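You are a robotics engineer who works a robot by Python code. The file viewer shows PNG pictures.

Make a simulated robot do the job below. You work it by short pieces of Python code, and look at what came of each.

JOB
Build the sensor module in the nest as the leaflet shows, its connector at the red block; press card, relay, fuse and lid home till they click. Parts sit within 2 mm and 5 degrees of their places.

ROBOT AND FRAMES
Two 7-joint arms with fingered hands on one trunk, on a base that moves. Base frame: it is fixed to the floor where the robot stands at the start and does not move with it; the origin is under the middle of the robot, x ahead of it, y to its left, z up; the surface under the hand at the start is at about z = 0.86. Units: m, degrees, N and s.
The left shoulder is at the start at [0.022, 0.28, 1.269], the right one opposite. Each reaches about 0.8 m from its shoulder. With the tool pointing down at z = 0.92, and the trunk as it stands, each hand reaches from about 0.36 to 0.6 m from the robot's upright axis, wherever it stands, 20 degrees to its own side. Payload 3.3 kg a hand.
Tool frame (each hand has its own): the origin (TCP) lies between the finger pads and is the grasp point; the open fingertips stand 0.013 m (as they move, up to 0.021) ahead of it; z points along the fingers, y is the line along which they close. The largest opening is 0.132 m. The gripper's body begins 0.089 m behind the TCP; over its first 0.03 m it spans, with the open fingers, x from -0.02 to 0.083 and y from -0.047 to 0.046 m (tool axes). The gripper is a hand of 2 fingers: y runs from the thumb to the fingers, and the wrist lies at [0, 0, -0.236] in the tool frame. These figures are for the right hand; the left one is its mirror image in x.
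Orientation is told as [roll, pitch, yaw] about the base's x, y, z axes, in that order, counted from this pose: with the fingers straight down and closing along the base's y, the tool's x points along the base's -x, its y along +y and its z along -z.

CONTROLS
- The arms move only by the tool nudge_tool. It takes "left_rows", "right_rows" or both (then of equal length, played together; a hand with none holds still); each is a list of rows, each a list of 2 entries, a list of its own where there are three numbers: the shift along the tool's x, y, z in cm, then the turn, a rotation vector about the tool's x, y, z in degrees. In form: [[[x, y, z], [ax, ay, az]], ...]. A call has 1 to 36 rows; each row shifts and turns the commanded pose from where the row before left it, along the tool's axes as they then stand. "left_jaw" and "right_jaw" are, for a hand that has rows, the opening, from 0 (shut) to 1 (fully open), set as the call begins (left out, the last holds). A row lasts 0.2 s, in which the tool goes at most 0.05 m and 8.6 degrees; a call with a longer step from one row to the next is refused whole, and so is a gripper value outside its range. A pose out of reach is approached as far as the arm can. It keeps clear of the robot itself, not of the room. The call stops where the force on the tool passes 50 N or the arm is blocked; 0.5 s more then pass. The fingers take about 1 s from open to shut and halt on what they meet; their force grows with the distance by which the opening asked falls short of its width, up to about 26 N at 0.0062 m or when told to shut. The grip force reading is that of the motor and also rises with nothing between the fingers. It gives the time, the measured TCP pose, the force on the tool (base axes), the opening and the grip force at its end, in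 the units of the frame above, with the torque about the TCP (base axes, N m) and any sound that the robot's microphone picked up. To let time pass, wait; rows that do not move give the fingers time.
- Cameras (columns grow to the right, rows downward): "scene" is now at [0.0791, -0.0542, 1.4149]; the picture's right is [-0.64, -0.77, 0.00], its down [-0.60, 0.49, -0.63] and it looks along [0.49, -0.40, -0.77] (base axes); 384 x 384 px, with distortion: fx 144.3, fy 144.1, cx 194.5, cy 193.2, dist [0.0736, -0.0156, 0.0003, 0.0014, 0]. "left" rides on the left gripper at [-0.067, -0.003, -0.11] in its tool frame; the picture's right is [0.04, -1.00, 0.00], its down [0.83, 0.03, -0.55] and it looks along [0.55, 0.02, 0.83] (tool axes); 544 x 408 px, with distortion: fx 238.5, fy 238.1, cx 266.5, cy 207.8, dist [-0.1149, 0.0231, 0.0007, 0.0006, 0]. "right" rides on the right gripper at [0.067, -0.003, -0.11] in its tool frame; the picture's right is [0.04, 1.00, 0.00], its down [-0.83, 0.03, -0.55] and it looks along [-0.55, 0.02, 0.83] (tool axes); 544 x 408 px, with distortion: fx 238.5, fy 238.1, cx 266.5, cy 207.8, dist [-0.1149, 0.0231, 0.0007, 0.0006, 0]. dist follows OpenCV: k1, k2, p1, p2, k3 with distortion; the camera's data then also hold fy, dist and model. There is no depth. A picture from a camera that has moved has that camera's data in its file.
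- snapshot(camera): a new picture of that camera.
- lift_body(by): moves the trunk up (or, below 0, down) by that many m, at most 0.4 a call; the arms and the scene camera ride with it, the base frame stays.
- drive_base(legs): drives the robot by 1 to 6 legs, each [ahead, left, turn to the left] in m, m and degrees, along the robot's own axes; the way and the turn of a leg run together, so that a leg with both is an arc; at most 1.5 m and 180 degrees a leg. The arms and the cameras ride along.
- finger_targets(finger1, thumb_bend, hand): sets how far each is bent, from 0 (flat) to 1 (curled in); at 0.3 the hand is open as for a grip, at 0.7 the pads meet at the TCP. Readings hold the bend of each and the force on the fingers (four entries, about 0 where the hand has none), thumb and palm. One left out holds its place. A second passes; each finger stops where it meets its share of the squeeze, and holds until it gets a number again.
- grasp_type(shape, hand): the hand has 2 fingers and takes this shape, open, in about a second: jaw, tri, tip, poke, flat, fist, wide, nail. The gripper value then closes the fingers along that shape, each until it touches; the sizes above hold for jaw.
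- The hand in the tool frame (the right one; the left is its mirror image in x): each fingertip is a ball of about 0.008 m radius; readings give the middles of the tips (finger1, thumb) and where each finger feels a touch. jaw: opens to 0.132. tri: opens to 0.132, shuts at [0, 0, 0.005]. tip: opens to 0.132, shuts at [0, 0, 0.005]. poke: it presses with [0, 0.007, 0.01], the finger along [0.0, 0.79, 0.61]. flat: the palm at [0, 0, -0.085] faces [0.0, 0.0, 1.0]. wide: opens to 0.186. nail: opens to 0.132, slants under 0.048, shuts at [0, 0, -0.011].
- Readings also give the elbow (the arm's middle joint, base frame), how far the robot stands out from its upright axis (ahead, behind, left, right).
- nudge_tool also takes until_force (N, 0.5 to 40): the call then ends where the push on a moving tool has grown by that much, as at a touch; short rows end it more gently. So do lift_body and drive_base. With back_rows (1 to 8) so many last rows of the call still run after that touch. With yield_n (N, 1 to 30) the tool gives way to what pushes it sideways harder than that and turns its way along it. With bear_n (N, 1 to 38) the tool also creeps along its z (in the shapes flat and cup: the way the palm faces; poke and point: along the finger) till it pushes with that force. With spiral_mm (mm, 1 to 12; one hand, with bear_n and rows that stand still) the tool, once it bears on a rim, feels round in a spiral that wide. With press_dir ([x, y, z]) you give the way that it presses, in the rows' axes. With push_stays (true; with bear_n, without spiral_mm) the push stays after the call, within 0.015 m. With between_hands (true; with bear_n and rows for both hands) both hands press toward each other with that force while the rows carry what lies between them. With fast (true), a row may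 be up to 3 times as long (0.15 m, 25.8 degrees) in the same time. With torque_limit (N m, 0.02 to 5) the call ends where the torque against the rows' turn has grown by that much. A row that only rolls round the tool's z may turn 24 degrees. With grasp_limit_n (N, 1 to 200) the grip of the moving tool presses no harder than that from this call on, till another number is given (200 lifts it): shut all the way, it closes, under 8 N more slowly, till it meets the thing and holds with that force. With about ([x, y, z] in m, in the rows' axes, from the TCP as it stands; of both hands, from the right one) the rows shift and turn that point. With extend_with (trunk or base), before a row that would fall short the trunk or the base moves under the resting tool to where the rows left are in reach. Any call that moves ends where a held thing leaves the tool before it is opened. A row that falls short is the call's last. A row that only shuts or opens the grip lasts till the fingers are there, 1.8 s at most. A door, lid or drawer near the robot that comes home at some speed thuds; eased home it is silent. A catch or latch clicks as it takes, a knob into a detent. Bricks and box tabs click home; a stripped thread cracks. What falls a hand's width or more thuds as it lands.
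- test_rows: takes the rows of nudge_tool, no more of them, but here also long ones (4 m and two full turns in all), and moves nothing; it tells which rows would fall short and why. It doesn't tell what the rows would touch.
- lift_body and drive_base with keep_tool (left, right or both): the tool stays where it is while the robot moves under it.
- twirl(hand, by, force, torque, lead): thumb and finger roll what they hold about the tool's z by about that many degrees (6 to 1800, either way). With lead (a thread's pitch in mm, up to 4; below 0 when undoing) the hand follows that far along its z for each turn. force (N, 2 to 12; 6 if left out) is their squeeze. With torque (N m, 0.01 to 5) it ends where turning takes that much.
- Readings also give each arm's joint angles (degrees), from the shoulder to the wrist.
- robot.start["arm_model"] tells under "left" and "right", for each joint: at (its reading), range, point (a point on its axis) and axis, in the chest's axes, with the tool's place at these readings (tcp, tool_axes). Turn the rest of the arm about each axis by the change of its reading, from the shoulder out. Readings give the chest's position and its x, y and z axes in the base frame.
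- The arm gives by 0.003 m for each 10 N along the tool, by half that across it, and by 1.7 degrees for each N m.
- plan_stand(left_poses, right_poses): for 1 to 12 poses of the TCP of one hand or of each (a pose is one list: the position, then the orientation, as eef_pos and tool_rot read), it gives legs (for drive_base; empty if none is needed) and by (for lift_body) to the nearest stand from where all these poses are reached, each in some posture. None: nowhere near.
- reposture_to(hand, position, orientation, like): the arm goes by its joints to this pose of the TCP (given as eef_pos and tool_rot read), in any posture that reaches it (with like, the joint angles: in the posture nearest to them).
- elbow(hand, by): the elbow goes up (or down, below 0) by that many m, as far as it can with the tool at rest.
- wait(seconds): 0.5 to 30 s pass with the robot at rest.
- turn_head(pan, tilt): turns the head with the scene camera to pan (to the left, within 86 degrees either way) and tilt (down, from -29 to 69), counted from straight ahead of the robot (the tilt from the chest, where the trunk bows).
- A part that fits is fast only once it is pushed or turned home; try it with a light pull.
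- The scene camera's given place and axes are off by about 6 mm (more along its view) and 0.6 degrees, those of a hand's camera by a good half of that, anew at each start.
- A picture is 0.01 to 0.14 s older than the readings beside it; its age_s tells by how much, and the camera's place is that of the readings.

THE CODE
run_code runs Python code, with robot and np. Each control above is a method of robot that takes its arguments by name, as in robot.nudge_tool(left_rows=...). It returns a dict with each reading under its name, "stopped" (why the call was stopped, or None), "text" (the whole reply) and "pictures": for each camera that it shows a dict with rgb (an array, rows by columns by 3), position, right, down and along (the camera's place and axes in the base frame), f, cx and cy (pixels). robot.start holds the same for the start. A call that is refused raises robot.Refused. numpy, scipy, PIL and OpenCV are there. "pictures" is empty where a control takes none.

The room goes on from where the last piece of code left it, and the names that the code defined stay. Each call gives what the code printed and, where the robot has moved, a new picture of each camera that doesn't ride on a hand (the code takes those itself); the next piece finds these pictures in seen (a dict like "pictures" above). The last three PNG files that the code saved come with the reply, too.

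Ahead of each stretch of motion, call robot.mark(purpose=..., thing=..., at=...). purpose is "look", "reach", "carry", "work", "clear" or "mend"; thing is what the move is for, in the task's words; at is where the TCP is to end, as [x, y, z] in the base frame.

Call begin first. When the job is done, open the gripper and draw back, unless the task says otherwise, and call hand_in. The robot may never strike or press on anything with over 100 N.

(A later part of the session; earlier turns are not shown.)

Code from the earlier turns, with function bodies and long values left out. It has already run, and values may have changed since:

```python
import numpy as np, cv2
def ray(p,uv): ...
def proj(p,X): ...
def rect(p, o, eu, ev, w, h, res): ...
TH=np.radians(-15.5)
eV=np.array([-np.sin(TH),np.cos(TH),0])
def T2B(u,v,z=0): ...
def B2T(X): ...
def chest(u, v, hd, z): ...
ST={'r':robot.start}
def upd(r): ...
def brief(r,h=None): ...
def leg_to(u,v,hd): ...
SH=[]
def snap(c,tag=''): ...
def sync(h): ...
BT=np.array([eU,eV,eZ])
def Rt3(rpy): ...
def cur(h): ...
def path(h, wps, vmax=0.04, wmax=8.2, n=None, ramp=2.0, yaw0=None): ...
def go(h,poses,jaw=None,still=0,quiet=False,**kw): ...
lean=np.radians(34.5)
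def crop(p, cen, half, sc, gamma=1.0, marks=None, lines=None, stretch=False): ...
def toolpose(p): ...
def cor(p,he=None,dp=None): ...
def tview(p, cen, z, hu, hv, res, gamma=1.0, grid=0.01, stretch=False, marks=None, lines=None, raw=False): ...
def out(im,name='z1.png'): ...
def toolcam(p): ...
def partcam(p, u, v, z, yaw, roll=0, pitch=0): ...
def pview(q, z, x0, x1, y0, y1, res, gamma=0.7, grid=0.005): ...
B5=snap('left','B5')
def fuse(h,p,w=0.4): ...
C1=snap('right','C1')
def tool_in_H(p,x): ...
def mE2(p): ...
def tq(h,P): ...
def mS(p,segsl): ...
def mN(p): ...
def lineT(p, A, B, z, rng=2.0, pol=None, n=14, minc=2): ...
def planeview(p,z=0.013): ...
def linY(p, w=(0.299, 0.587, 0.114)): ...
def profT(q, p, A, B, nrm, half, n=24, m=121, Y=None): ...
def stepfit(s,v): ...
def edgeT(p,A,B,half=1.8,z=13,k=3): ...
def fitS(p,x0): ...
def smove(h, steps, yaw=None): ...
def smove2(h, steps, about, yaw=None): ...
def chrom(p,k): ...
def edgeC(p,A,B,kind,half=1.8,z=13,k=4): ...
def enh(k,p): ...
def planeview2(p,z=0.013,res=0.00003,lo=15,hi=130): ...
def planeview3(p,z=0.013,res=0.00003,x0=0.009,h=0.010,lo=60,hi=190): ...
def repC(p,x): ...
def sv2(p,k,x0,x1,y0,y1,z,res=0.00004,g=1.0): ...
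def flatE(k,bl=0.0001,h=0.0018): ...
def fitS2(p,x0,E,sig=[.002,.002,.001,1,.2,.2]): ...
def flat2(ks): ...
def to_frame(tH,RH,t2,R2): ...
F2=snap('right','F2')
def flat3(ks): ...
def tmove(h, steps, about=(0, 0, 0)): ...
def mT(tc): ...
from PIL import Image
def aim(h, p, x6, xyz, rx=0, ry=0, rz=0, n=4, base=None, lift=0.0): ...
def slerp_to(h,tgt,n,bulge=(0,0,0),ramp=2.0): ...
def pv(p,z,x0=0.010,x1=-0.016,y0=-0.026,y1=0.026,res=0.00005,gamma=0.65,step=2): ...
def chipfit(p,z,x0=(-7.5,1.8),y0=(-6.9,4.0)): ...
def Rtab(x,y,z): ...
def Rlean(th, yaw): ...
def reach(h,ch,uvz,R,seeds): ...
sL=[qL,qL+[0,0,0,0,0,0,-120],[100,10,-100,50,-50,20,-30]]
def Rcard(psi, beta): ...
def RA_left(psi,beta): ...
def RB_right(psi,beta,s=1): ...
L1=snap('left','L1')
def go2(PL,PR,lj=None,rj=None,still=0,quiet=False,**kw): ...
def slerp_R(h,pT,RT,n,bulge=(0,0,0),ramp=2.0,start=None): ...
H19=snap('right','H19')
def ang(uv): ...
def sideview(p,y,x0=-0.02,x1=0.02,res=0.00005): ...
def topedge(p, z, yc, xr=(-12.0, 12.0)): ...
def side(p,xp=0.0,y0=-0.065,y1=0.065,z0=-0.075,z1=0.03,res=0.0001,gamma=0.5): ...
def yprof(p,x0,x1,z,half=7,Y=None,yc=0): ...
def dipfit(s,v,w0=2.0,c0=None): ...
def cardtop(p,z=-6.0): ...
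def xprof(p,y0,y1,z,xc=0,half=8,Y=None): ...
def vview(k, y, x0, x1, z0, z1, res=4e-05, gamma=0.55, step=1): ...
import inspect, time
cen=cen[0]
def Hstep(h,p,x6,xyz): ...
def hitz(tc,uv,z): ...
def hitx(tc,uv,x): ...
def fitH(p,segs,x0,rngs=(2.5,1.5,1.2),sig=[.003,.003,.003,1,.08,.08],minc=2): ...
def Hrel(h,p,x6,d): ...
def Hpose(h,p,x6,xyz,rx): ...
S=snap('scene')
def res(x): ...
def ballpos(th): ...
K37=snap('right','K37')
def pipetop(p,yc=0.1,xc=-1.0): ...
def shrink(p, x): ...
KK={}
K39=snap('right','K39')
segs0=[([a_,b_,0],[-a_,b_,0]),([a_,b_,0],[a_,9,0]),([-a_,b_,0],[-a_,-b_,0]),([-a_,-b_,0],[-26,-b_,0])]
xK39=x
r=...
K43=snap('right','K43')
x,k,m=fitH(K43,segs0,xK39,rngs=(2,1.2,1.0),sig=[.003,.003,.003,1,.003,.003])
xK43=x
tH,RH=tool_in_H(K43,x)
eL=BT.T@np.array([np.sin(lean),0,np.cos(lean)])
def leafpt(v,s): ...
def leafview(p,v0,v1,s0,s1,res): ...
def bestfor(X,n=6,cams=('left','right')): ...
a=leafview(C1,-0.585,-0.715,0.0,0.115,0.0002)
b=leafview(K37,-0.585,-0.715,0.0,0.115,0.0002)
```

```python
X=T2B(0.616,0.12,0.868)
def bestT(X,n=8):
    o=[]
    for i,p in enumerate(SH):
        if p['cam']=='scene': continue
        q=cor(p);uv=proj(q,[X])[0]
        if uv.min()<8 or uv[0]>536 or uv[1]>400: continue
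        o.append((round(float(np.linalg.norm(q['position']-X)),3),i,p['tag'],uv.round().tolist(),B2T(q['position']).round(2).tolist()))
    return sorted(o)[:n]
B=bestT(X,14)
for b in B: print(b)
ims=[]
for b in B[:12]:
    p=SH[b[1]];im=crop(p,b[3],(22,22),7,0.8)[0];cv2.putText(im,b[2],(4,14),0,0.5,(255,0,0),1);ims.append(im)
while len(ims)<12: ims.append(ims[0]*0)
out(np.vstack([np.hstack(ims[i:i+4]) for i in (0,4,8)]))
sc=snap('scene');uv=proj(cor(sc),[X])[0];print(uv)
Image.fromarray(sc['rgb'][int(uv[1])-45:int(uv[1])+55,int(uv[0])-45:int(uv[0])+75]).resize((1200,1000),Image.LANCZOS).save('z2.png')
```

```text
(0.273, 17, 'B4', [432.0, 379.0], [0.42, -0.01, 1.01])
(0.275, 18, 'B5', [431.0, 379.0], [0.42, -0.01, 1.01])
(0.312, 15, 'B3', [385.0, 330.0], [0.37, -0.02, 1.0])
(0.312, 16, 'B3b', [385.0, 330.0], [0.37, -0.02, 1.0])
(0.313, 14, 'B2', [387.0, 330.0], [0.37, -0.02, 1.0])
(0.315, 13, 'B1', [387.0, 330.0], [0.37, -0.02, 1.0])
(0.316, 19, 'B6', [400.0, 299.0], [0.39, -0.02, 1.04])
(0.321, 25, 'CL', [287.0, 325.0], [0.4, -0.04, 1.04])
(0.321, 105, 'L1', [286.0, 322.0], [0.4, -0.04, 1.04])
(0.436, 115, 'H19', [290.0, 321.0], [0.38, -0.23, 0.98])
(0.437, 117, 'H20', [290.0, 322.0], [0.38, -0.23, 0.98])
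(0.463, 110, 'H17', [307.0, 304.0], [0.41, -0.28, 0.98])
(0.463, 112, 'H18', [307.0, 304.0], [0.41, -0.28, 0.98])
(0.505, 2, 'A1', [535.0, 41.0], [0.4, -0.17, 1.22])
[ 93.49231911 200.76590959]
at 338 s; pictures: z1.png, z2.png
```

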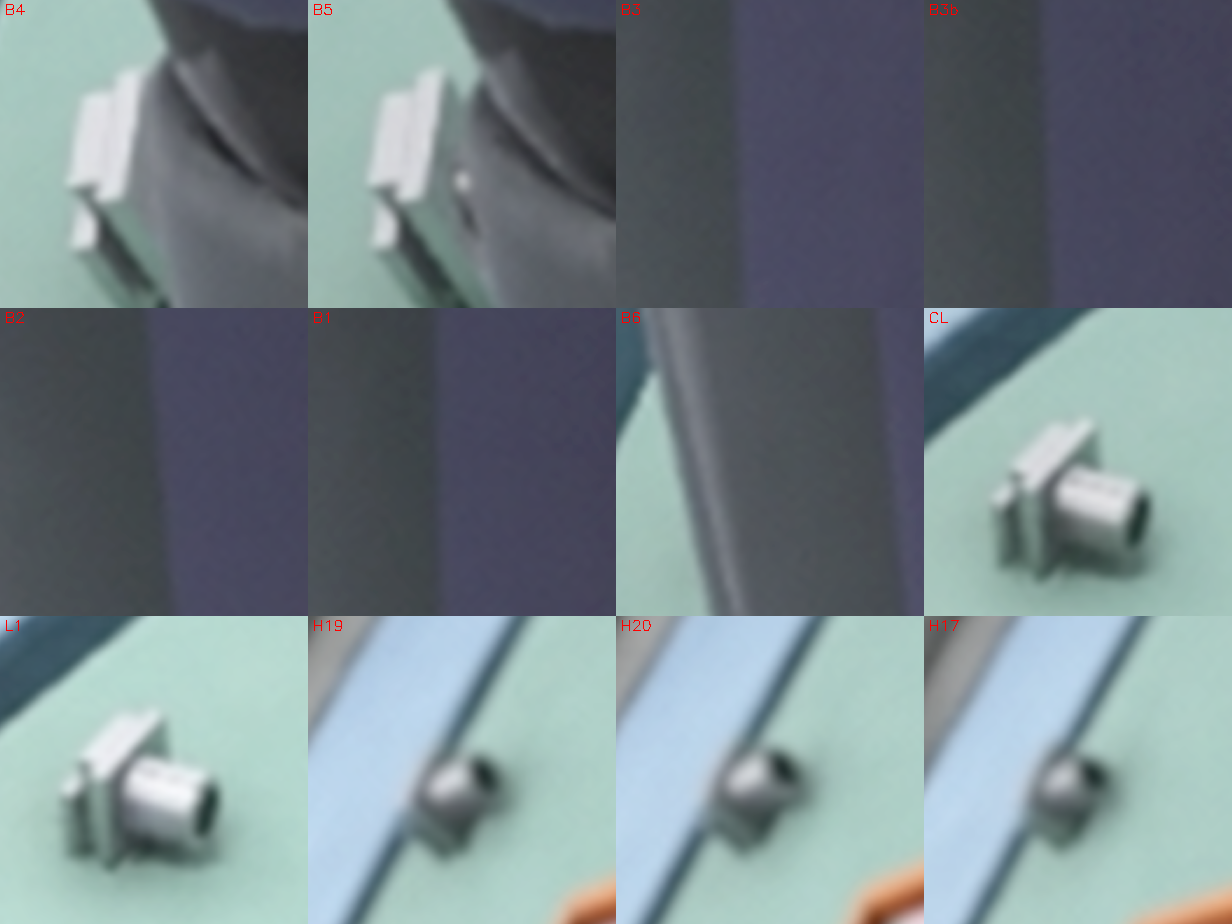

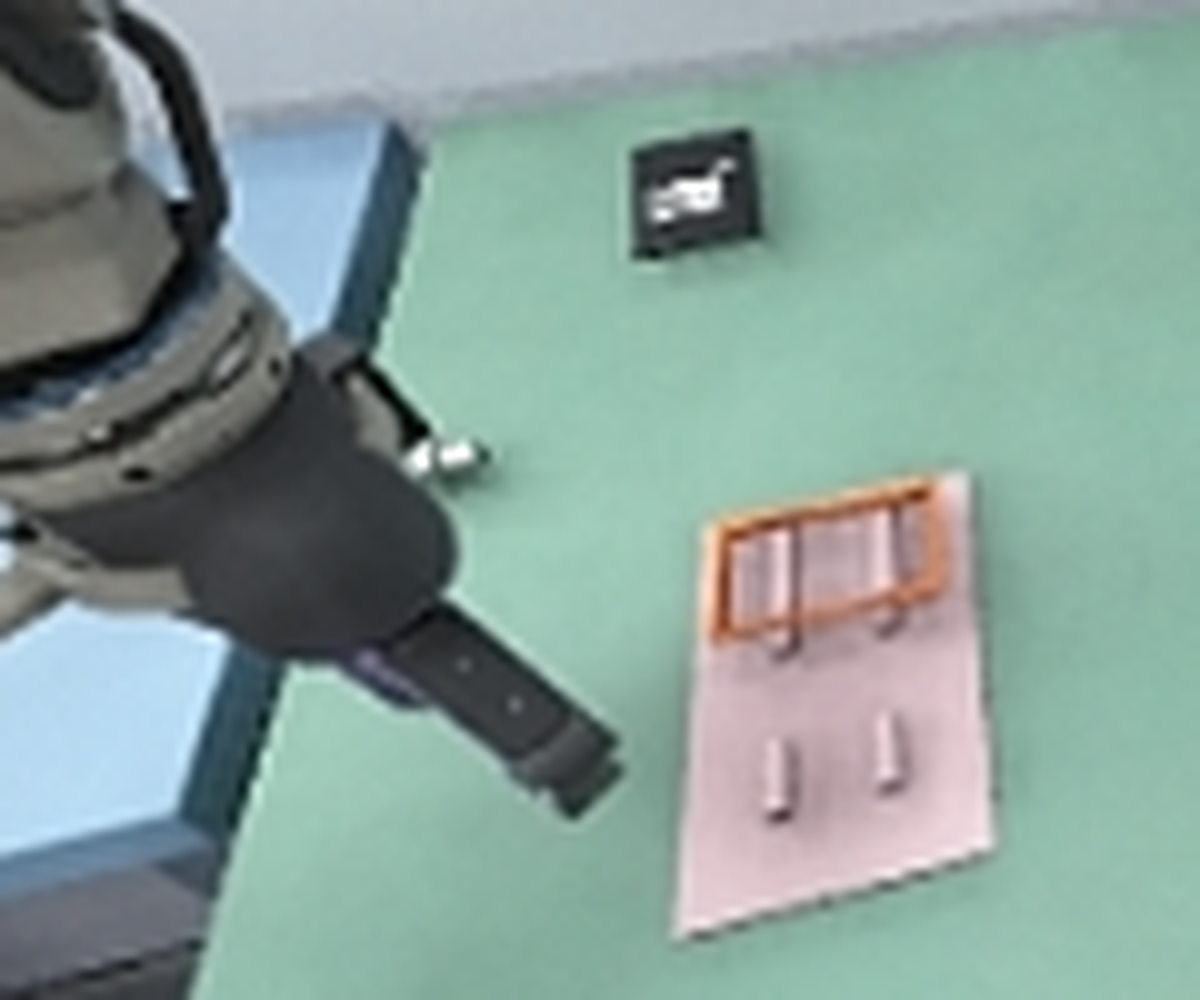

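```python
def tri(obs):
    A=np.zeros((3,3));b=np.zeros(3);ds=[]
    for p,uv in obs:
        q=cor(p);d=ray(q,np.array([uv],float))[0];d/=np.linalg.norm(d);M=np.eye(3)-np.outer(d,d);A+=M;b+=M@q['position'];ds.append((M,q['position']))
    X=np.linalg.solve(A,b);return B2T(X),[round(float(np.linalg.norm(M@(X-c)))*1000,1) for M,c in ds]
ims=[];Fs={}
for n,p,c0 in (('L1',L1,(286,322)),('B5',B5,(433,380)),('H19',H19,(290,321)),('A1',SH[2],(531,41))):
    im,f=crop(p,c0,(16,16),14,0.9);Fs[n]=f;ims.append(im)
out(np.vstack([np.hstack(ims[:2]),np.hstack(ims[2:])]))
k39=partcam(K39,*xK39);k43=partcam(K43,*xK43);k23=KK['23'][1]
out(np.vstack([np.hstack([pview(kk,z,0.034,0.066,-0.024,0.024,0.0001,0.7,0.004) for kk in (k39,k43,k23)]) for z in (-0.015,-0.024)]),'z2.png')
```

```text
at 338 s; pictures: z1.png, z2.png
```

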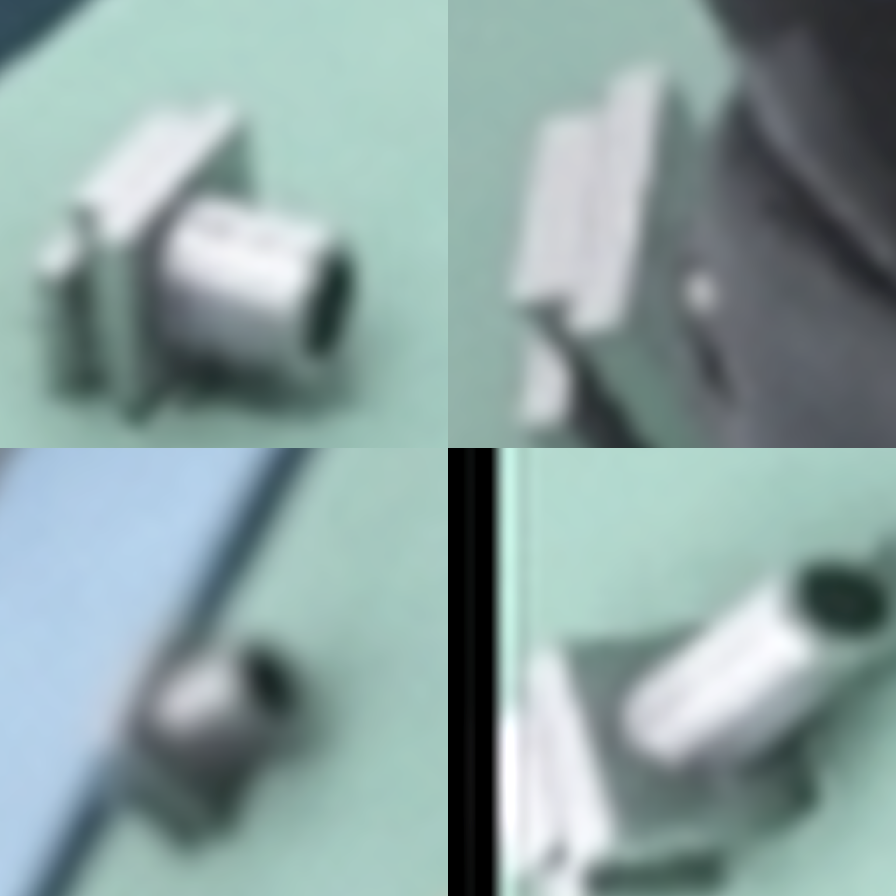

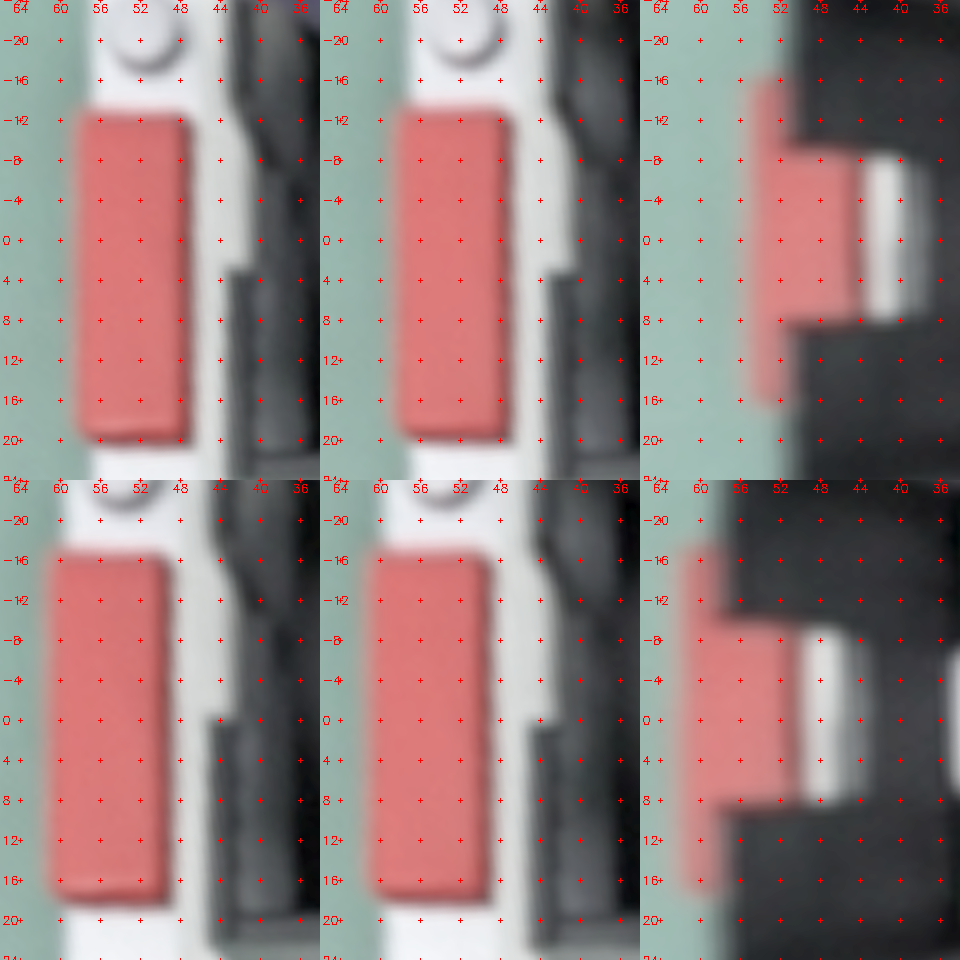

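```python
A1=SH[2]
E_=tri([(L1,Fs['L1'](331,303)),(H19,Fs['H19'](265,235)),(A1,Fs['A1'](397,152))]);print('end',E_)
N_=tri([(L1,Fs['L1'](128,243)),(B5,Fs['B5'](162,327)),(A1,Fs['A1'](164,397))]);print('near top',N_)
F_=tri([(L1,Fs['L1'](238,103)),(B5,Fs['B5'](217,65)),(A1,Fs['A1'](105,200))]);print('far top',F_)
Bt=tri([(L1,Fs['L1'](145,420)),(H19,Fs['H19'](190,400)),(A1,Fs['A1'](368,350))]);print('near bottom',Bt)
d=F_[0]-N_[0];print(np.degrees(np.arctan2(d[1],d[0])),np.linalg.norm(d),E_[0]-(F_[0]+N_[0])/2)
# blue table's edge
out(crop(L1,(330,310),(110,90),5,0.9)[0])
```

```text
end (array([0.60736741, 0.10199959, 0.8696746 ]), [1.4, 0.6, 0.9])
near top (array([0.59362896, 0.11250605, 0.88037624]), [0.8, 0.6, 0.4])
far top (array([0.6137603 , 0.11428104, 0.88126686]), [1.5, 0.9, 0.6])
near bottom (array([0.59214727, 0.11122709, 0.86472693]), [0.7, 2.2, 1.9])
5.03877905241131 0.020229060756800935 [ 0.00367278 -0.01139396 -0.01114695]
at 338 s; pictures: z1.png
```

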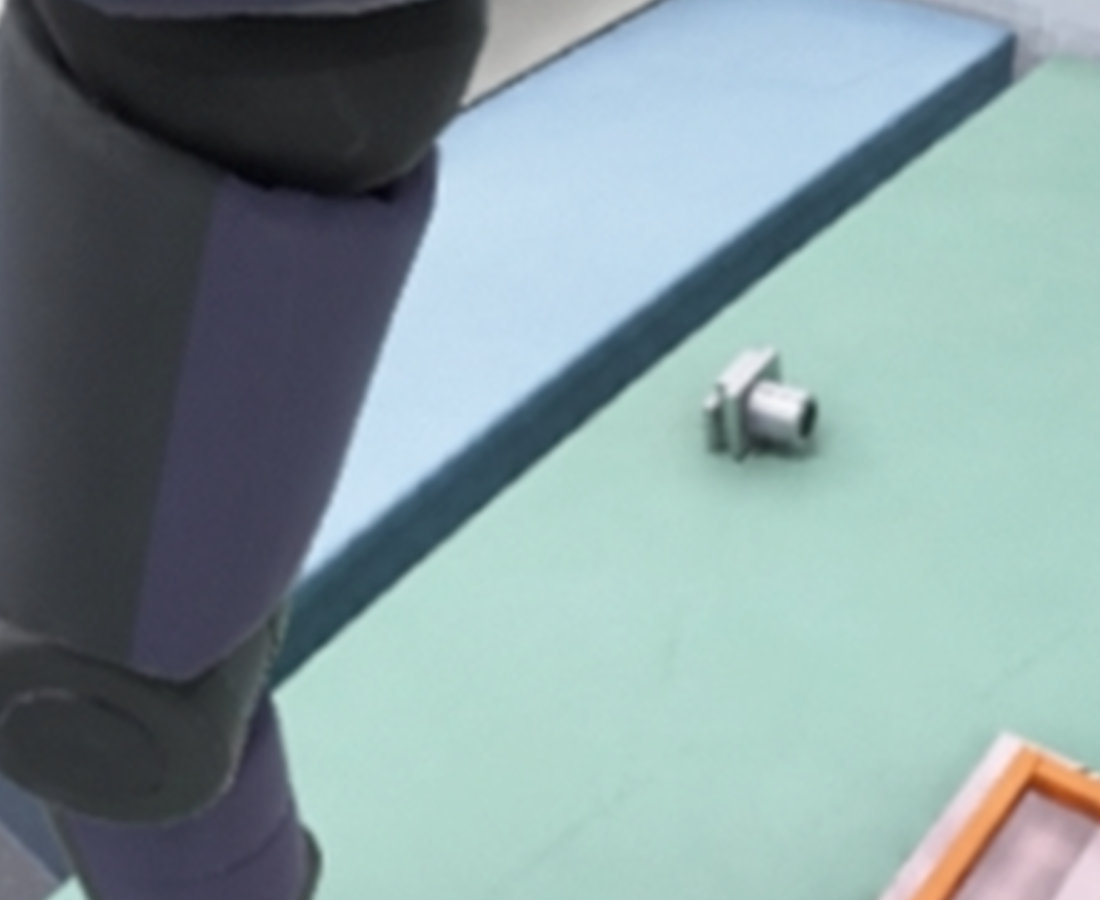

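```python
print(sL)
print([(j['range']) for j in robot.start['arm_model']['left']['joints']] if 'joints' in robot.start['arm_model']['left'] else robot.start['arm_model']['left'])
r=ST['r'];print(r['chest position'],B2T(r['chest position']),r['robot x, y, heading'],r['left_joint angles'],r['stands out'])
```

```text
[array([  96. ,   -1.5, -114.9,   63.4,  -69.3,   19.2,   95.1]), array([  96. ,   -1.5, -114.9,   63.4,  -69.3,   19.2,  -24.9]), [100, 10, -100, 50, -50, 20, -30]]
{'at': [140.31, -14.79, -94.81, 78.34, -81.37, 50.45, -84.93], 'range': [[-66.0, 170.0], [-23.0, 147.0], [-147.0, 147.0], [2.0, 144.0], [-84.0, 84.0], [-115.0, 115.0], [-172.0, 172.0]], 'point': [[0.0166, 0.2169, 0.0005], [0.0166, 0.2829, 0.0003], [0.0704, 0.2608, 0.0655], [0.1931, 0.1818, 0.2106], [0.2165, -0.0169, 0.2146], [0.2715, -0.0219, 0.1704], [0.2724, -0.022, 0.1154]], 'axis': [[0.0, -1.0, 0.0021], [-0.7713, 0.0014, 0.6365], [-0.6154, 0.2537, -0.7462], [0.7822, 0.0798, -0.6179], [-0.6224, 0.0537, -0.7809], [0.0886, 0.9961, -0.0022], [-0.0154, 0.0035, 0.9999]], 'slides': [False, False, False, False, False, False, False], 'tcp': [0.2751, -0.0227, -0.066], 'tool_axes': [[-0.9999, 0.0002, -0.0154], [0.0002, 1.0, -0.0035], [0.0154, -0.0035, -0.9999]]}
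[-0.002, -0.153, 1.1947] [ 0.03896021 -0.14796994  1.1947    ] [-0.0118, -0.1523, -10.1] [115.8, 13.6, -111.3, 97.5, -71.3, 21.1, 32.5] [0.468, 0.3, 0.385, 0.436]
at 338 s; pictures: none, as the robot has not moved
```

```python
targets={'conn-83':((0.604,0.1147,0.875),-83),'conn97':((0.604,0.1147,0.875),97),'nestC90':((0.4555,-0.2915,0.902),90),'nestC-90':((0.4555,-0.2915,0.902),-90),
 'gask90':((0.517,-0.031,0.878),90),'gask0':((0.517,-0.031,0.878),0),'gask180':((0.517,-0.031,0.878),180),'nest90':((0.4555,-0.3335,0.912),90),'nest0':((0.4555,-0.3335,0.912),0),'nest180':((0.4555,-0.3335,0.912),180),
 'lid6':((0.757,0.03,0.875),6),'lid96':((0.757,0.03,0.875),96)}
seeds=[np.array([115.8,13.6,-111.3,97.5,-71.3,21.1,a]) for a in (32.5,130,-90)]
t0=time.time()
for st in ((0.029,-0.150,5.4,1.2),(0.026,-0.195,-42,1.2),(0.026,-0.195,-28,1.2),(0.028,-0.16,-40,1.2),(0.028,-0.23,-35,1.2)):
    print(st)
    ch=chest(*st)
    for n,(uvz,yw) in targets.items():
        if st[2]>0 and n.startswith('nest'): continue
        s,q,el=reach('left',ch,uvz,Rt3([0,0,yw]),seeds);print('   ',n,s,q,el)
print(time.time()-t0)
```

```text
(0.029, -0.15, 5.4, 1.2)
    conn-83 -48.1 [  98.   -2. -144.   36.  -47.   46.  148.] [0.32 0.11 1.19]
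    conn97 -49.8 [  92.   -7. -145.   19.  -55.   53.  -41.] [0.32 0.13 1.21]
    gask90 2.8 [  98.  -20. -144.   35.  -56.   49.  -28.] [0.3  0.04 1.21]
    gask0 4.7 [ 78. -15. -11.   9. -65. -82. 167.] [0.31 0.07 1.16]
    gask180 2.9 [  98.  -20. -144.   35.  -56.   49.   62.] [0.3  0.04 1.21]
    lid6 -141.9 [ 71. -14.  -4.  23.   0. -80. 103.] [0.31 0.09 1.17]
    lid96 -156.2 [  95.   -7. -144.   30.  -30.   40.  -17.] [0.31 0.08 1.17]
(0.026, -0.195, -42, 1.2)
    conn-83 26.3 [ -4. 109. -29.  96. -55.  16. 146.] [0.44 0.18 1.28]
    conn97 33.9 [ -7. 112. -30.  97. -50.  17. -32.] [0.44 0.18 1.29]
    nestC90 22.1 [ 114.   23. -125.  105.  -60.   14.   31.] [ 0.48 -0.11  1.29]
    nestC-90 22.4 [ 114.   23. -125.  105.  -61.   14. -149.] [ 0.48 -0.11  1.29]
    gask90 6.8 [ 127.   79. -137.  124.  -77.   -1.   -5.] [0.47 0.16 1.23]
    gask0 7.4 [ 129.   78. -139.  124.  -77.   -0.  -95.] [0.47 0.16 1.23]
    gask180 7.4 [ 129.   78. -140.  124.  -76.   -0.   85.] [0.47 0.16 1.23]
    nest90 22.5 [ 113.   15. -125.   94.  -60.   20.   29.] [ 0.47 -0.14  1.3 ]
    nest0 22.8 [ 113.   16. -124.   94.  -61.   20.  -61.] [ 0.47 -0.14  1.3 ]
    nest180 22.3 [ 114.   15. -125.   94.  -60.   20.  119.] [ 0.47 -0.14  1.3 ]
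    lid6 -10.7 [  96.   47. -145.   26.  -62.   46. -142.] [ 0.52 -0.01  1.17]
    lid96 -10.4 [  90.   43. -145.   15.  -66.   53.  -58.] [0.52 0.01 1.2 ]
(0.026, -0.195, -28, 1.2)
    conn-83 14.2 [ 112.   63. -132.   77.  -70.   14.  139.] [0.42 0.19 1.24]
    conn97 14.3 [ 112.   63. -132.   77.  -70.   14.  -41.] [0.42 0.19 1.24]
    nestC90 23.3 [ 110.    3. -123.   82.  -61.   23.   18.] [ 0.42 -0.1   1.28]
    nestC-90 13.9 [ 113.    1. -130.   84.  -52.   27. -158.] [ 0.41 -0.1   1.3 ]
    gask90 17.6 [ 113.   52. -128.  108.  -66.    7.   -9.] [0.44 0.14 1.26]
    gask0 17.8 [ 113.   52. -129.  108.  -66.    7.  -99.] [0.44 0.14 1.26]
    gask180 17.9 [ 113.   51. -129.  108.  -66.    7.   82.] [0.44 0.14 1.26]
    nest90 17.4 [ 107.   -6. -120.   66.  -67.   28.   11.] [ 0.4  -0.14  1.27]
    nest0 17.1 [ 108.   -6. -122.   67.  -64.   29.  -77.] [ 0.4  -0.14  1.27]
    nest180 17.1 [ 108.   -6. -122.   67.  -65.   28.  102.] [ 0.4  -0.14  1.27]
    lid6 -19.1 [ 73.  25.   8.  15.   8. -86.  90.] [0.46 0.04 1.15]
    lid96 -44.8 [  97.   32. -144.   34.  -51.   42.  -38.] [0.47 0.02 1.18]
(0.028, -0.16, -40, 1.2)
    conn-83 3.1 [ 133.   85. -141.   92.  -81.    3.  143.] [0.44 0.23 1.21]
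    conn97 3.2 [ 134.   85. -142.   93.  -81.    3.  -37.] [0.44 0.23 1.21]
    nestC90 23.1 [ 112.   14. -124.   93.  -60.   19.   28.] [ 0.46 -0.1   1.29]
    nestC-90 20.9 [ 113.   13. -126.   93.  -58.   20. -151.] [ 0.46 -0.1   1.29]
    gask90 13.4 [ 120.   66. -133.  121.  -71.    2.    1.] [0.49 0.16 1.25]
    gask0 13.3 [ 120.   66. -134.  121.  -70.    2.  -89.] [0.49 0.16 1.25]
    gask180 13.4 [ 120.   66. -134.  121.  -70.    2.   91.] [0.49 0.16 1.25]
    nest90 22.5 [ 111.    6. -124.   80.  -61.   25.   25.] [ 0.44 -0.14  1.29]
    nest0 22.3 [ 111.    6. -125.   80.  -61.   25.  -65.] [ 0.44 -0.14  1.29]
    nest180 22.6 [ 111.    6. -124.   80.  -61.   25.  115.] [ 0.44 -0.14  1.29]
    lid6 20.7 [ 63.  40.  22.  24. -46. -94. 137.] [0.51 0.06 1.12]
    lid96 -14.6 [  89.   36. -145.   13.  -66.   53.  -53.] [0.52 0.03 1.2 ]
(0.028, -0.23, -35, 1.2)
    conn-83 5.9 [ 127.   82. -139.   81.  -78.    7.  130.] [0.42 0.19 1.22]
    conn97 6.2 [ 129.   82. -141.   81.  -78.    7.  -50.] [0.42 0.19 1.22]
    nestC90 22.4 [ 112.   20. -123.  103.  -62.   15.   26.] [ 0.47 -0.1   1.29]
    nestC-90 18.8 [ 116.   18. -128.  104.  -56.   17. -152.] [ 0.46 -0.11  1.31]
    gask90 11.1 [ 123.   72. -135.  118.  -73.    2.  -12.] [0.45 0.15 1.24]
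    gask0 11.3 [ 123.   72. -136.  118.  -73.    2. -102.] [0.45 0.15 1.24]
    gask180 11.2 [ 123.   72. -135.  118.  -73.    2.   78.] [0.45 0.15 1.24]
    nest90 23.6 [ 113.   12. -123.   93.  -60.   20.   25.] [ 0.45 -0.14  1.3 ]
    nest0 23.2 [ 113.   12. -124.   93.  -60.   21.  -65.] [ 0.45 -0.14  1.3 ]
    nest180 22.9 [ 113.   12. -124.   93.  -60.   21.  115.] [ 0.45 -0.14  1.3 ]
    lid6 20.7 [ 65.  37.  16.  23.  -2. -93.  93.] [0.49 0.01 1.13]
    lid96 -29.1 [  94.   41. -144.   24.  -60.   47.  -52.] [ 0.5  -0.03  1.16]
8.17495608329773
at 338 s; pictures: none, as the robot has not moved
```

```python
sd=[np.array([112,63,-132,77,-70,14,a]) for a in (-41,-130)]
for z in (1.2,1.14):
  for v in (-0.20,-0.16,-0.12):
    for hd in (-48,-56,-64):
        ch=chest(0.028,v,hd,z)
        a=reach('left',ch,(0.757,0.03,0.872),Rt3([0,0,6]),sd);a2=reach('left',ch,(0.757,0.03,0.93),Rt3([0,0,6]),sd);b=reach('left',ch,(0.4555,-0.3335,0.91),Rt3([0,0,90]),seeds[:1])
        print(z,v,hd,'lid',a[0],a[1],a2[0],'nest',b[0],b[1])
for st in ((0.029,-0.150,5.4,1.2),(0.027,-0.172,-11,1.2),(0.026,-0.195,-28,1.2)):
    print(reach('left',chest(*st),(0.515,0.095,0.945),Rt3([0,0,105]),seeds[:1]))
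```

```text
1.2 -0.2 -48 lid 7.9 [  93.   55. -139.   20.  -71.   44. -153.] -2.7 nest 22.1 [ 115.   25. -124.  105.  -62.   15.   35.]
1.2 -0.2 -56 lid 9.1 [ 109.   77. -136.   39.  -75.   24. -155.] -11.2 nest 19.6 [ 117.   37. -125.  116.  -64.   11.   41.]
1.2 -0.2 -64 lid 40.7 [   1.  106.  -56.   62.  -43.   38. -129.] 33.0 nest 16.0 [ 123.   49. -131.  127.  -65.    7.   47.]
1.2 -0.16 -48 lid 11.8 [  95.   53. -135.   26.  -72.   38. -148.] 2.0 nest 22.1 [ 113.   18. -125.   94.  -61.   19.   33.]
1.2 -0.16 -56 lid 10.2 [ 110.   75. -136.   45.  -74.   22. -146.] -5.4 nest 20.9 [ 115.   30. -125.  107.  -63.   14.   39.]
1.2 -0.16 -64 lid 39.4 [  -8.  108.  -45.   67.  -44.   36. -124.] -33.2 nest 17.8 [ 118.   43. -126.  118.  -66.   10.   44.]
1.2 -0.12 -48 lid 11.8 [  94.   48. -134.   24.  -72.   39. -145.] 3.4 nest 21.2 [ 111.   10. -126.   82.  -61.   24.   29.]
1.2 -0.12 -56 lid 11.2 [ 109.   71. -135.   48.  -73.   22. -140.] 2.4 nest 21.4 [ 113.   23. -126.   96.  -62.   18.   36.]
1.2 -0.12 -64 lid -1.3 [ 134.   88. -145.   51.  -82.    8. -148.] -34.7 nest 19.6 [ 116.   36. -126.  108.  -64.   13.   42.]
1.14 -0.2 -48 lid -2.9 [ 105.   55. -145.   22.  -80.   43. -159.] -31.6 nest 20.9 [ 125.   25. -125.  106.  -63.   24.   35.]
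1.14 -0.2 -56 lid -12.8 [ 118.   71. -145.   30.  -82.   30. -162.] -63.4 nest 17.5 [ 128.   37. -126.  118.  -67.   21.   42.]
1.14 -0.2 -64 lid 33.0 [   4.  113.  -55.   64.  -51.   42. -133.] -80.3 nest 15.6 [ 135.   48. -131.  128.  -68.   18.   47.]
1.14 -0.16 -48 lid 2.6 [ 104.   51. -144.   23.  -80.   43. -154.] -18.8 nest 21.2 [ 123.   18. -126.   95.  -62.   28.   33.]
1.14 -0.16 -56 lid -6.9 [ 124.   71. -145.   41.  -82.   24. -152.] -57.8 nest 19.2 [ 125.   30. -126.  108.  -65.   23.   39.]
1.14 -0.16 -64 lid -34.5 [ 102.   73. -145.   13.  -82.   45. -168.] -81.7 nest 16.2 [ 131.   41. -131.  119.  -66.   20.   46.]
1.14 -0.12 -48 lid 3.1 [ 104.   47. -144.   25.  -79.   44. -148.] -12.9 nest 19.8 [ 120.   10. -127.   83.  -62.   33.   30.]
1.14 -0.12 -56 lid 2.4 [ 124.   69. -144.   47.  -82.   24. -144.] -46.3 nest 20.1 [ 123.   23. -127.   96.  -64.   27.   36.]
1.14 -0.12 -64 lid -38.0 [ 115.   72. -145.   28.  -82.   32. -157.] -82.4 nest 17.2 [ 126.   35. -127.  109.  -67.   22.   42.]
(np.float64(15.3), array([ 110.,    3., -132.,   53.,  -67.,   39.,  -29.]), array([0.31, 0.15, 1.28]))
(np.float64(14.5), array([ 121.,   37., -133.,   90.,  -67.,   24.,  -15.]), array([0.35, 0.21, 1.31]))
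(np.float64(2.1), array([ 144.,   72., -145.,  111.,  -82.,   12.,  -14.]), array([0.38, 0.24, 1.27]))
at 338 s; pictures: none, as the robot has not moved
```

```python
for st in ((0.029,-0.150,5.4,1.2),(0.026,-0.195,-28,1.2)):
    print(reach('left',chest(*st),(0.530,0.065,0.935),Rt3([0,0,105]),seeds[:1]))
robot.mark(purpose='reach',thing='connector',at=list(T2B(0.604,0.1147,0.8755)))
fuse('right',K43);sync('left')
c=cur('right')
PL=path('left',[[0.530,0.065,0.935,105]],n=7)
PR=path('right',[[c[0]-0.01,c[1]-0.005,0.975,0],[0.42,-0.36,1.0,0]],n=7)
r=go2(PL,PR,lj=0.19,rj=0.25)
```

```text
(np.float64(11.6), array([ 103.,   -8., -135.,   34.,  -71.,   46.,  -35.]), array([0.31, 0.1 , 1.24]))
(np.float64(7.0), array([ 134.,   66., -140.,  108.,  -76.,   13.,  -11.]), array([0.4 , 0.22, 1.28]))
  act [0.47, -0.3191, 0.939, 0.3472, 0.1515, 0.3844] diff [0.3, 0.6, 0.4, 0.0, 0.0, -0.0]
t=340.8 stop=None
 left T[0.5303 0.0624 0.9358] rpy[  0.    0.2 105.1] F[-0.8  0.4 -0.6] M[0.01 0.01 0.02] w=0.0245 g=0.1 q=[ 108.   -5. -135.   46.  -65.   43.  -26.]
 right T[ 0.4189 -0.3606  0.9987] rpy[-0.1 -0.3  0.1] F[-0.3  0.2 -0.3] M[ 0.02 -0.04  0.01] w=0.0324 g=0.0 q=[ 129.   31. -120.  113.  -70.   25.   84.]
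  left joints allow a turn about the tool's z of: [160.0, -220.0]
  right joints allow a turn about the tool's z of: [90.0, -260.0]
at 341 s; pictures: scene
```

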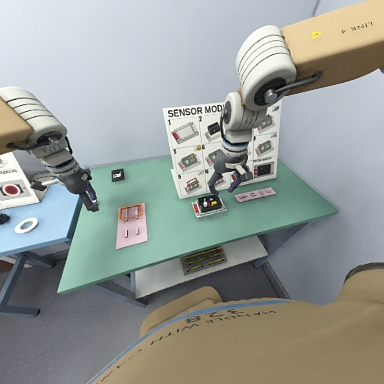

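```python
leg=leg_to(0.026,-0.195,-28);print(leg)
r=upd(robot.drive_base(legs=[leg],keep_tool='left'));brief(r)
sync('left');sync('right')
x_,y_,a_h=r['robot x, y, heading'];print(B2T([x_,y_,0]),a_h-np.degrees(TH),r['chest position'])
M1=snap('left','M1')
out(M1['rgb'][::-1,::-1].copy())
```

```text
[0.005648988123548992, -0.04550567268534205, -33.4]
t=346.0 stop=None
 left T[0.5263 0.0666 0.934 ] rpy[ -0.2  -0.1 105.1] F[-1.2 -0.2 -0.2] M[-0.01 -0.02  0.04] w=0.0245 g=0.1 q=[ 130.   68. -130.  110.  -82.   11.  -10.]
 right T[ 0.2385 -0.5824  0.9988] rpy[ -0.3  -0.2 -32.9] F[ 0.2 -0.4  0.4] M[-0.02  0.01  0.04] w=0.0324 g=0.0 q=[ 129.   31. -120.  113.  -70.   26.   84.]
[ 0.02419371 -0.19388606  0.        ] -27.299999999999997 [-0.0215, -0.2014, 1.1996]
at 346 s; pictures: scene, z1.png
```

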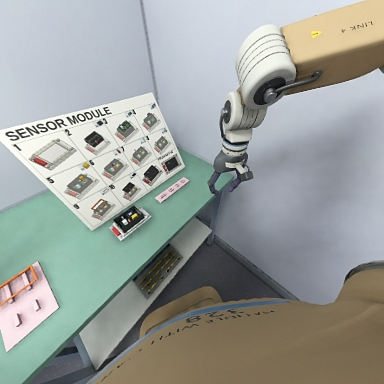

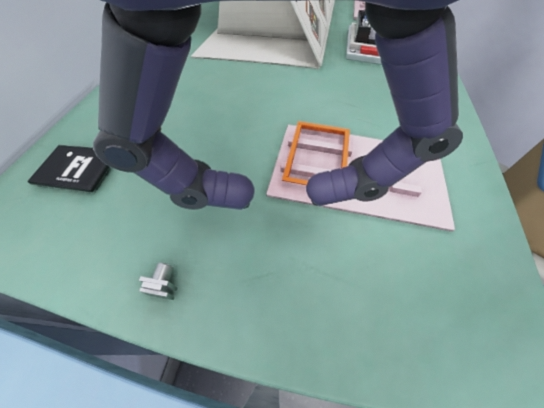

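```python
r=upd(robot.turn_head(pan=25,tilt=48))
uv=proj(cor(M1),[T2B(0.604,0.114,0.872)])[0];print(uv)
im,f=crop(M1,uv,(30,30),14,0.9);out(im);fM1=f
out(np.hstack([tview(p,(0.604,0.112),0.8805,0.02,0.02,0.00008,0.9,0.004) for p in (M1,L1)]),'z2.png')
```

```text
[383.87780161 125.37816594]
at 348 s; pictures: scene, z1.png, z2.png
```

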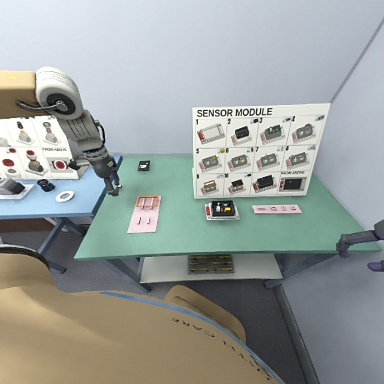

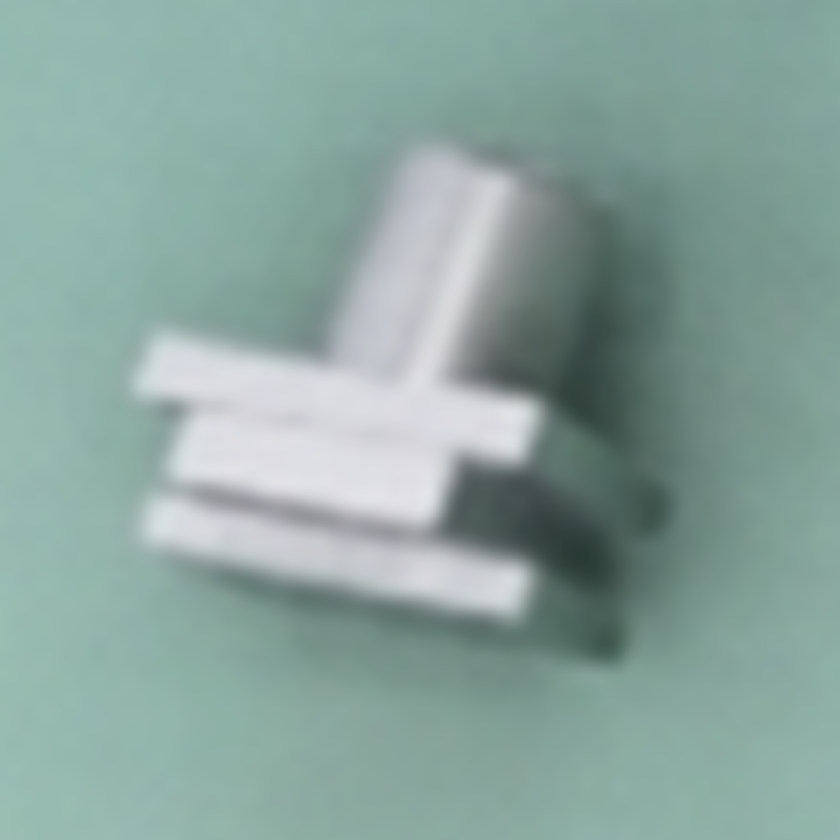

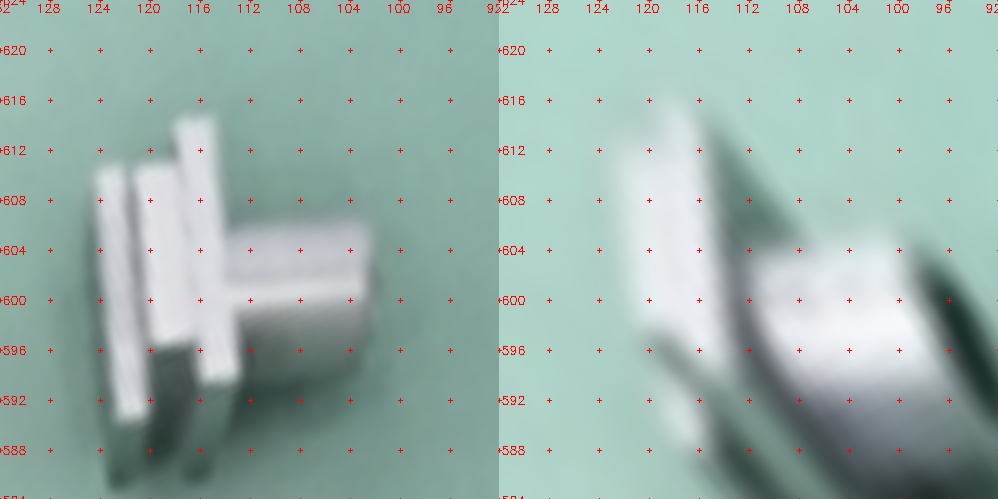

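```python
fuse('left',M1,w=0.2)
P=path('left',[[0.585,0.104,0.915,97],[0.6035,0.115,0.897,95.6],[0.604,0.1153,0.8855,95.6]],vmax=0.025,ramp=2)
print(len(P))
r=go('left',P,jaw=0.175,still=1)
print(r['left_fingertips'])
M2=snap('left','M2')
cenL=proj(toolcam(M2),np.array([0,0,0.003]))[0];print(cenL,toolcam(M2)['position'])
out(crop(M2,cenL+[0,-5],(60,45),9,0.9)[0],'z2.png')
out(pv(M2,0.005,x0=0.016,x1=-0.022,y0=-0.022,y1=0.022,res=0.00005,gamma=0.9))
print(B2T(toolpose(M2)[0]).round(4),B2T(M2['tcp']).round(4))
```

```text
act [0.5261, 0.0669, 0.9344, -0.1741, -0.0534, 105.152] diff [-0.1, 0.3, 0.4, 0.0, 0.0, 0.1]
7
t=350.0 stop=None
 left T[0.6037 0.1122 0.8873] rpy[ 0.2  0.1 95.6] F[-0.1 -0.4  0.1] M[-0.02 -0.01 -0.01] w=0.0241 g=0.1 q=[ 117.   62. -134.   80.  -71.   15.  -42.]
  left joints allow a turn about the tool's z of: [130.0, -220.0]
  cmd [ 0.604   0.1153  0.8855  0.      0.     95.6   ]
[[-0.0006, 0.0203, -0.0108], [-0.0003, -0.0195, -0.0104]]
[262.16979334 202.42103385] [-0.06888498 -0.00483922 -0.10608346]
[0.6028 0.1133 0.8864] [0.6037 0.1122 0.8873]
at 350 s; pictures: scene, z2.png, z1.png
```

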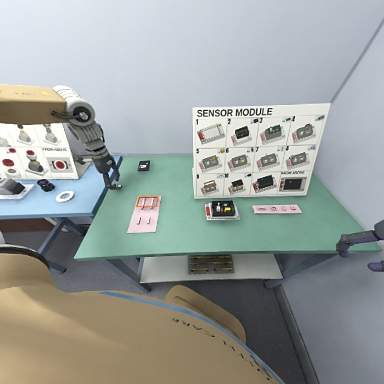

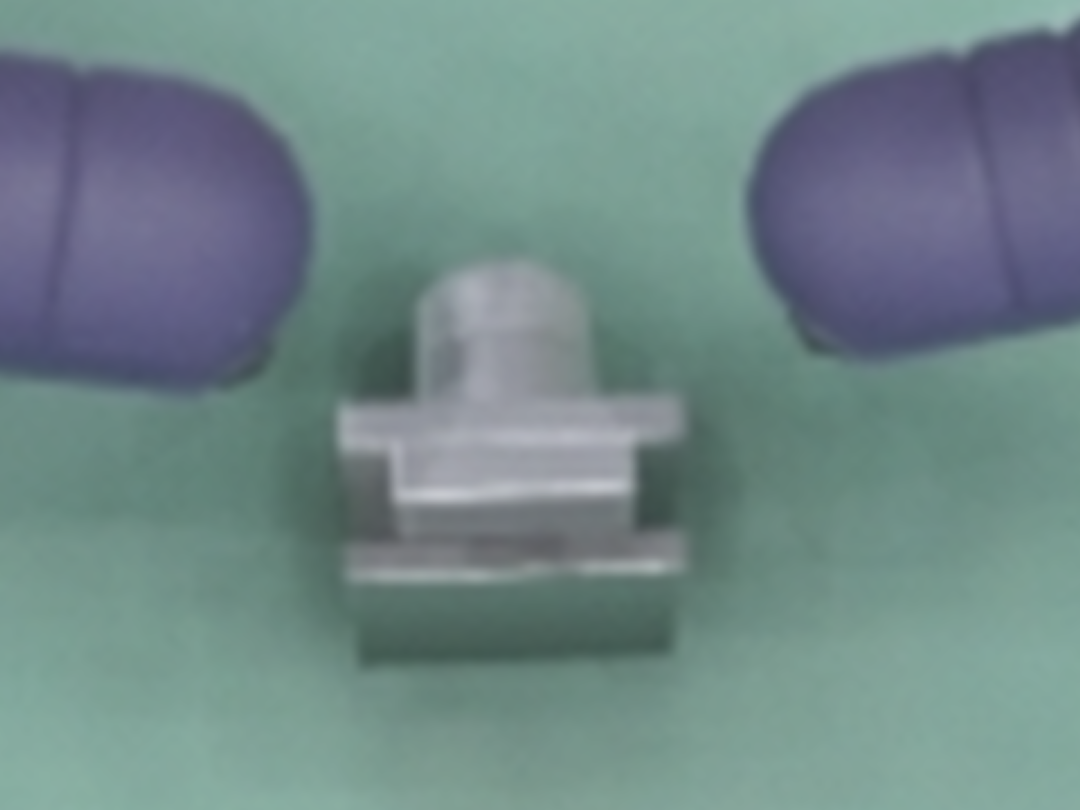

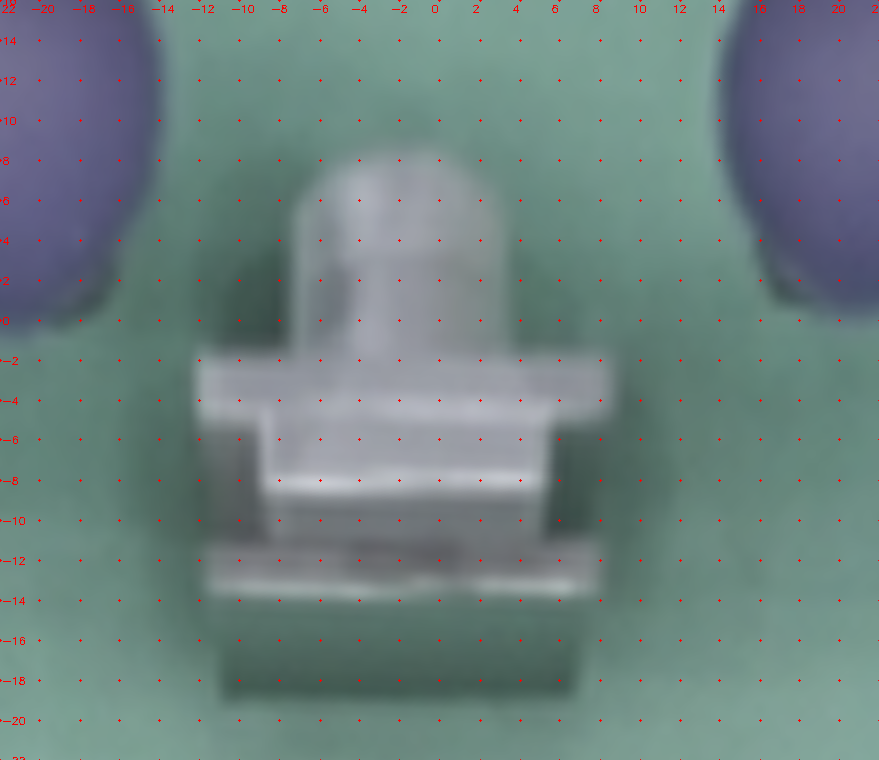

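```python
fuse('left',M2,w=0.15)
r=go('left',tmove('left',[[-1.0,-1.0,1.5],[-2.1,-2.1,5.5],[-2.1,-2.1,10],[-2.1,-2.1,12.4]]),still=1)
M3=snap('left','M3')
out(pv(M3,-0.006,x0=0.014,x1=-0.020,y0=-0.022,y1=0.022,res=0.00005,gamma=0.9))
print(B2T(toolpose(M3)[0]).round(4),B2T(M3['tcp']).round(4))
```

```text
act [0.6034, 0.1132, 0.8866, 0.1909, 0.028, 95.5527] diff [-0.6, -2.1, 1.1, 0.2, 0.0, -0.0]
t=351.2 stop=None
 left T[0.6055 0.1139 0.8747] rpy[ 0.2  0.1 95.6] F[-0.9  1.  -0.6] M[-0.01  0.02  0.05] w=0.0241 g=0.0 q=[ 114.   62. -134.   79.  -69.   15.  -42.]
  left joints allow a turn about the tool's z of: [130.0, -220.0]
  cmd [ 0.6052  0.1154  0.8742  0.1909  0.028  95.5527]
[0.6048 0.1153 0.8746] [0.6055 0.1139 0.8747]
at 351 s; pictures: scene, z1.png
```

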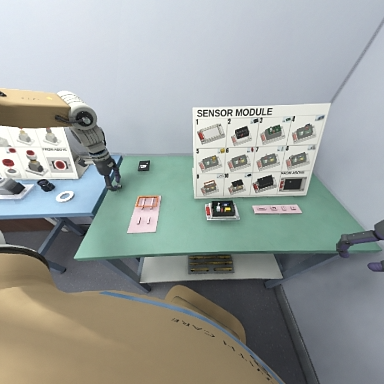

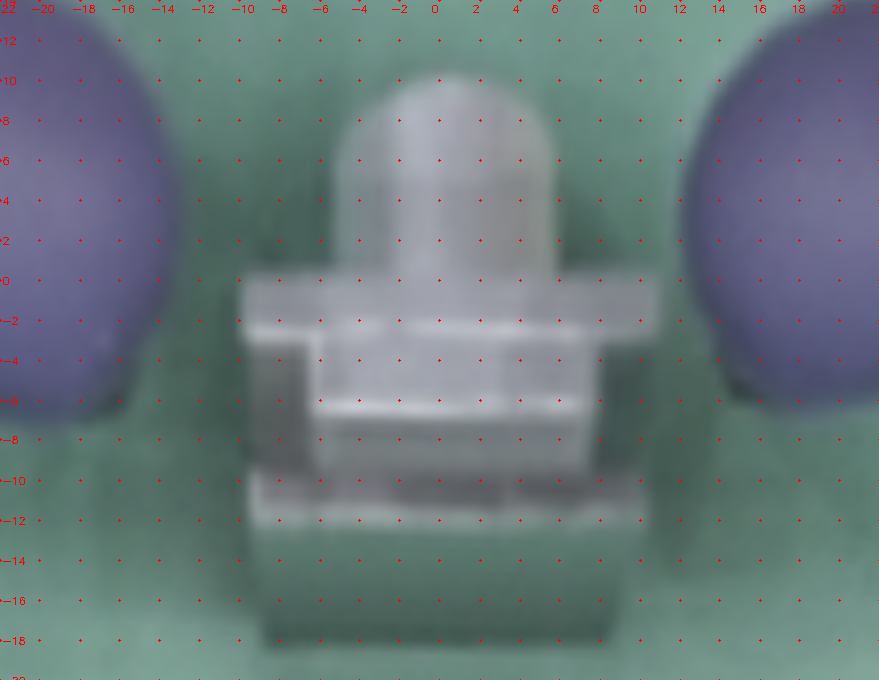

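```python
fuse('left',M3)
r=go('left',tmove('left',[[-0.5,0.6,0.3],[-0.9,1.0,0.6]]),jaw=0.0,grasp_limit_n=2.0,still=4)
print(r['left_fingertips'],r['left_finger forces'])
M4=snap('left','M4')
out(pv(M4,-0.006,x0=0.014,x1=-0.020,y0=-0.022,y1=0.022,res=0.00005,gamma=0.9))
```

```text
act [0.6052, 0.115, 0.8745, 0.2041, 0.0639, 95.5596] diff [-0.0, -0.5, 0.3, 0.0, 0.0, 0.0]
t=353.0 stop=None
 left T[0.6036 0.1151 0.8737] rpy[ 0.2  0.1 95.6] F[-0.   0.1  0.8] M[ 0.02 -0.    0.  ] w=0.0154 g=2.5 q=[ 114.   62. -134.   79.  -69.   15.  -42.]
  left_mean force: [-0.16, -0.01, -0.02]
  left_touch: [[0.0001, 0.0106, -0.004], [0.0, -0.0107, -0.0047]]
  right_mean force: [-0.1, 0.05, -0.16]
  left joints allow a turn about the tool's z of: [130.0, -220.0]
  cmd [ 0.6041  0.1158  0.8739  0.2041  0.0639 95.5596]
[[0.0001, 0.0151, -0.0109], [-0.0003, -0.0167, -0.011]] [2.1, 0.1, 0.0, 0.1, 2.1, 0.1]
at 353 s; pictures: scene, z1.png
```

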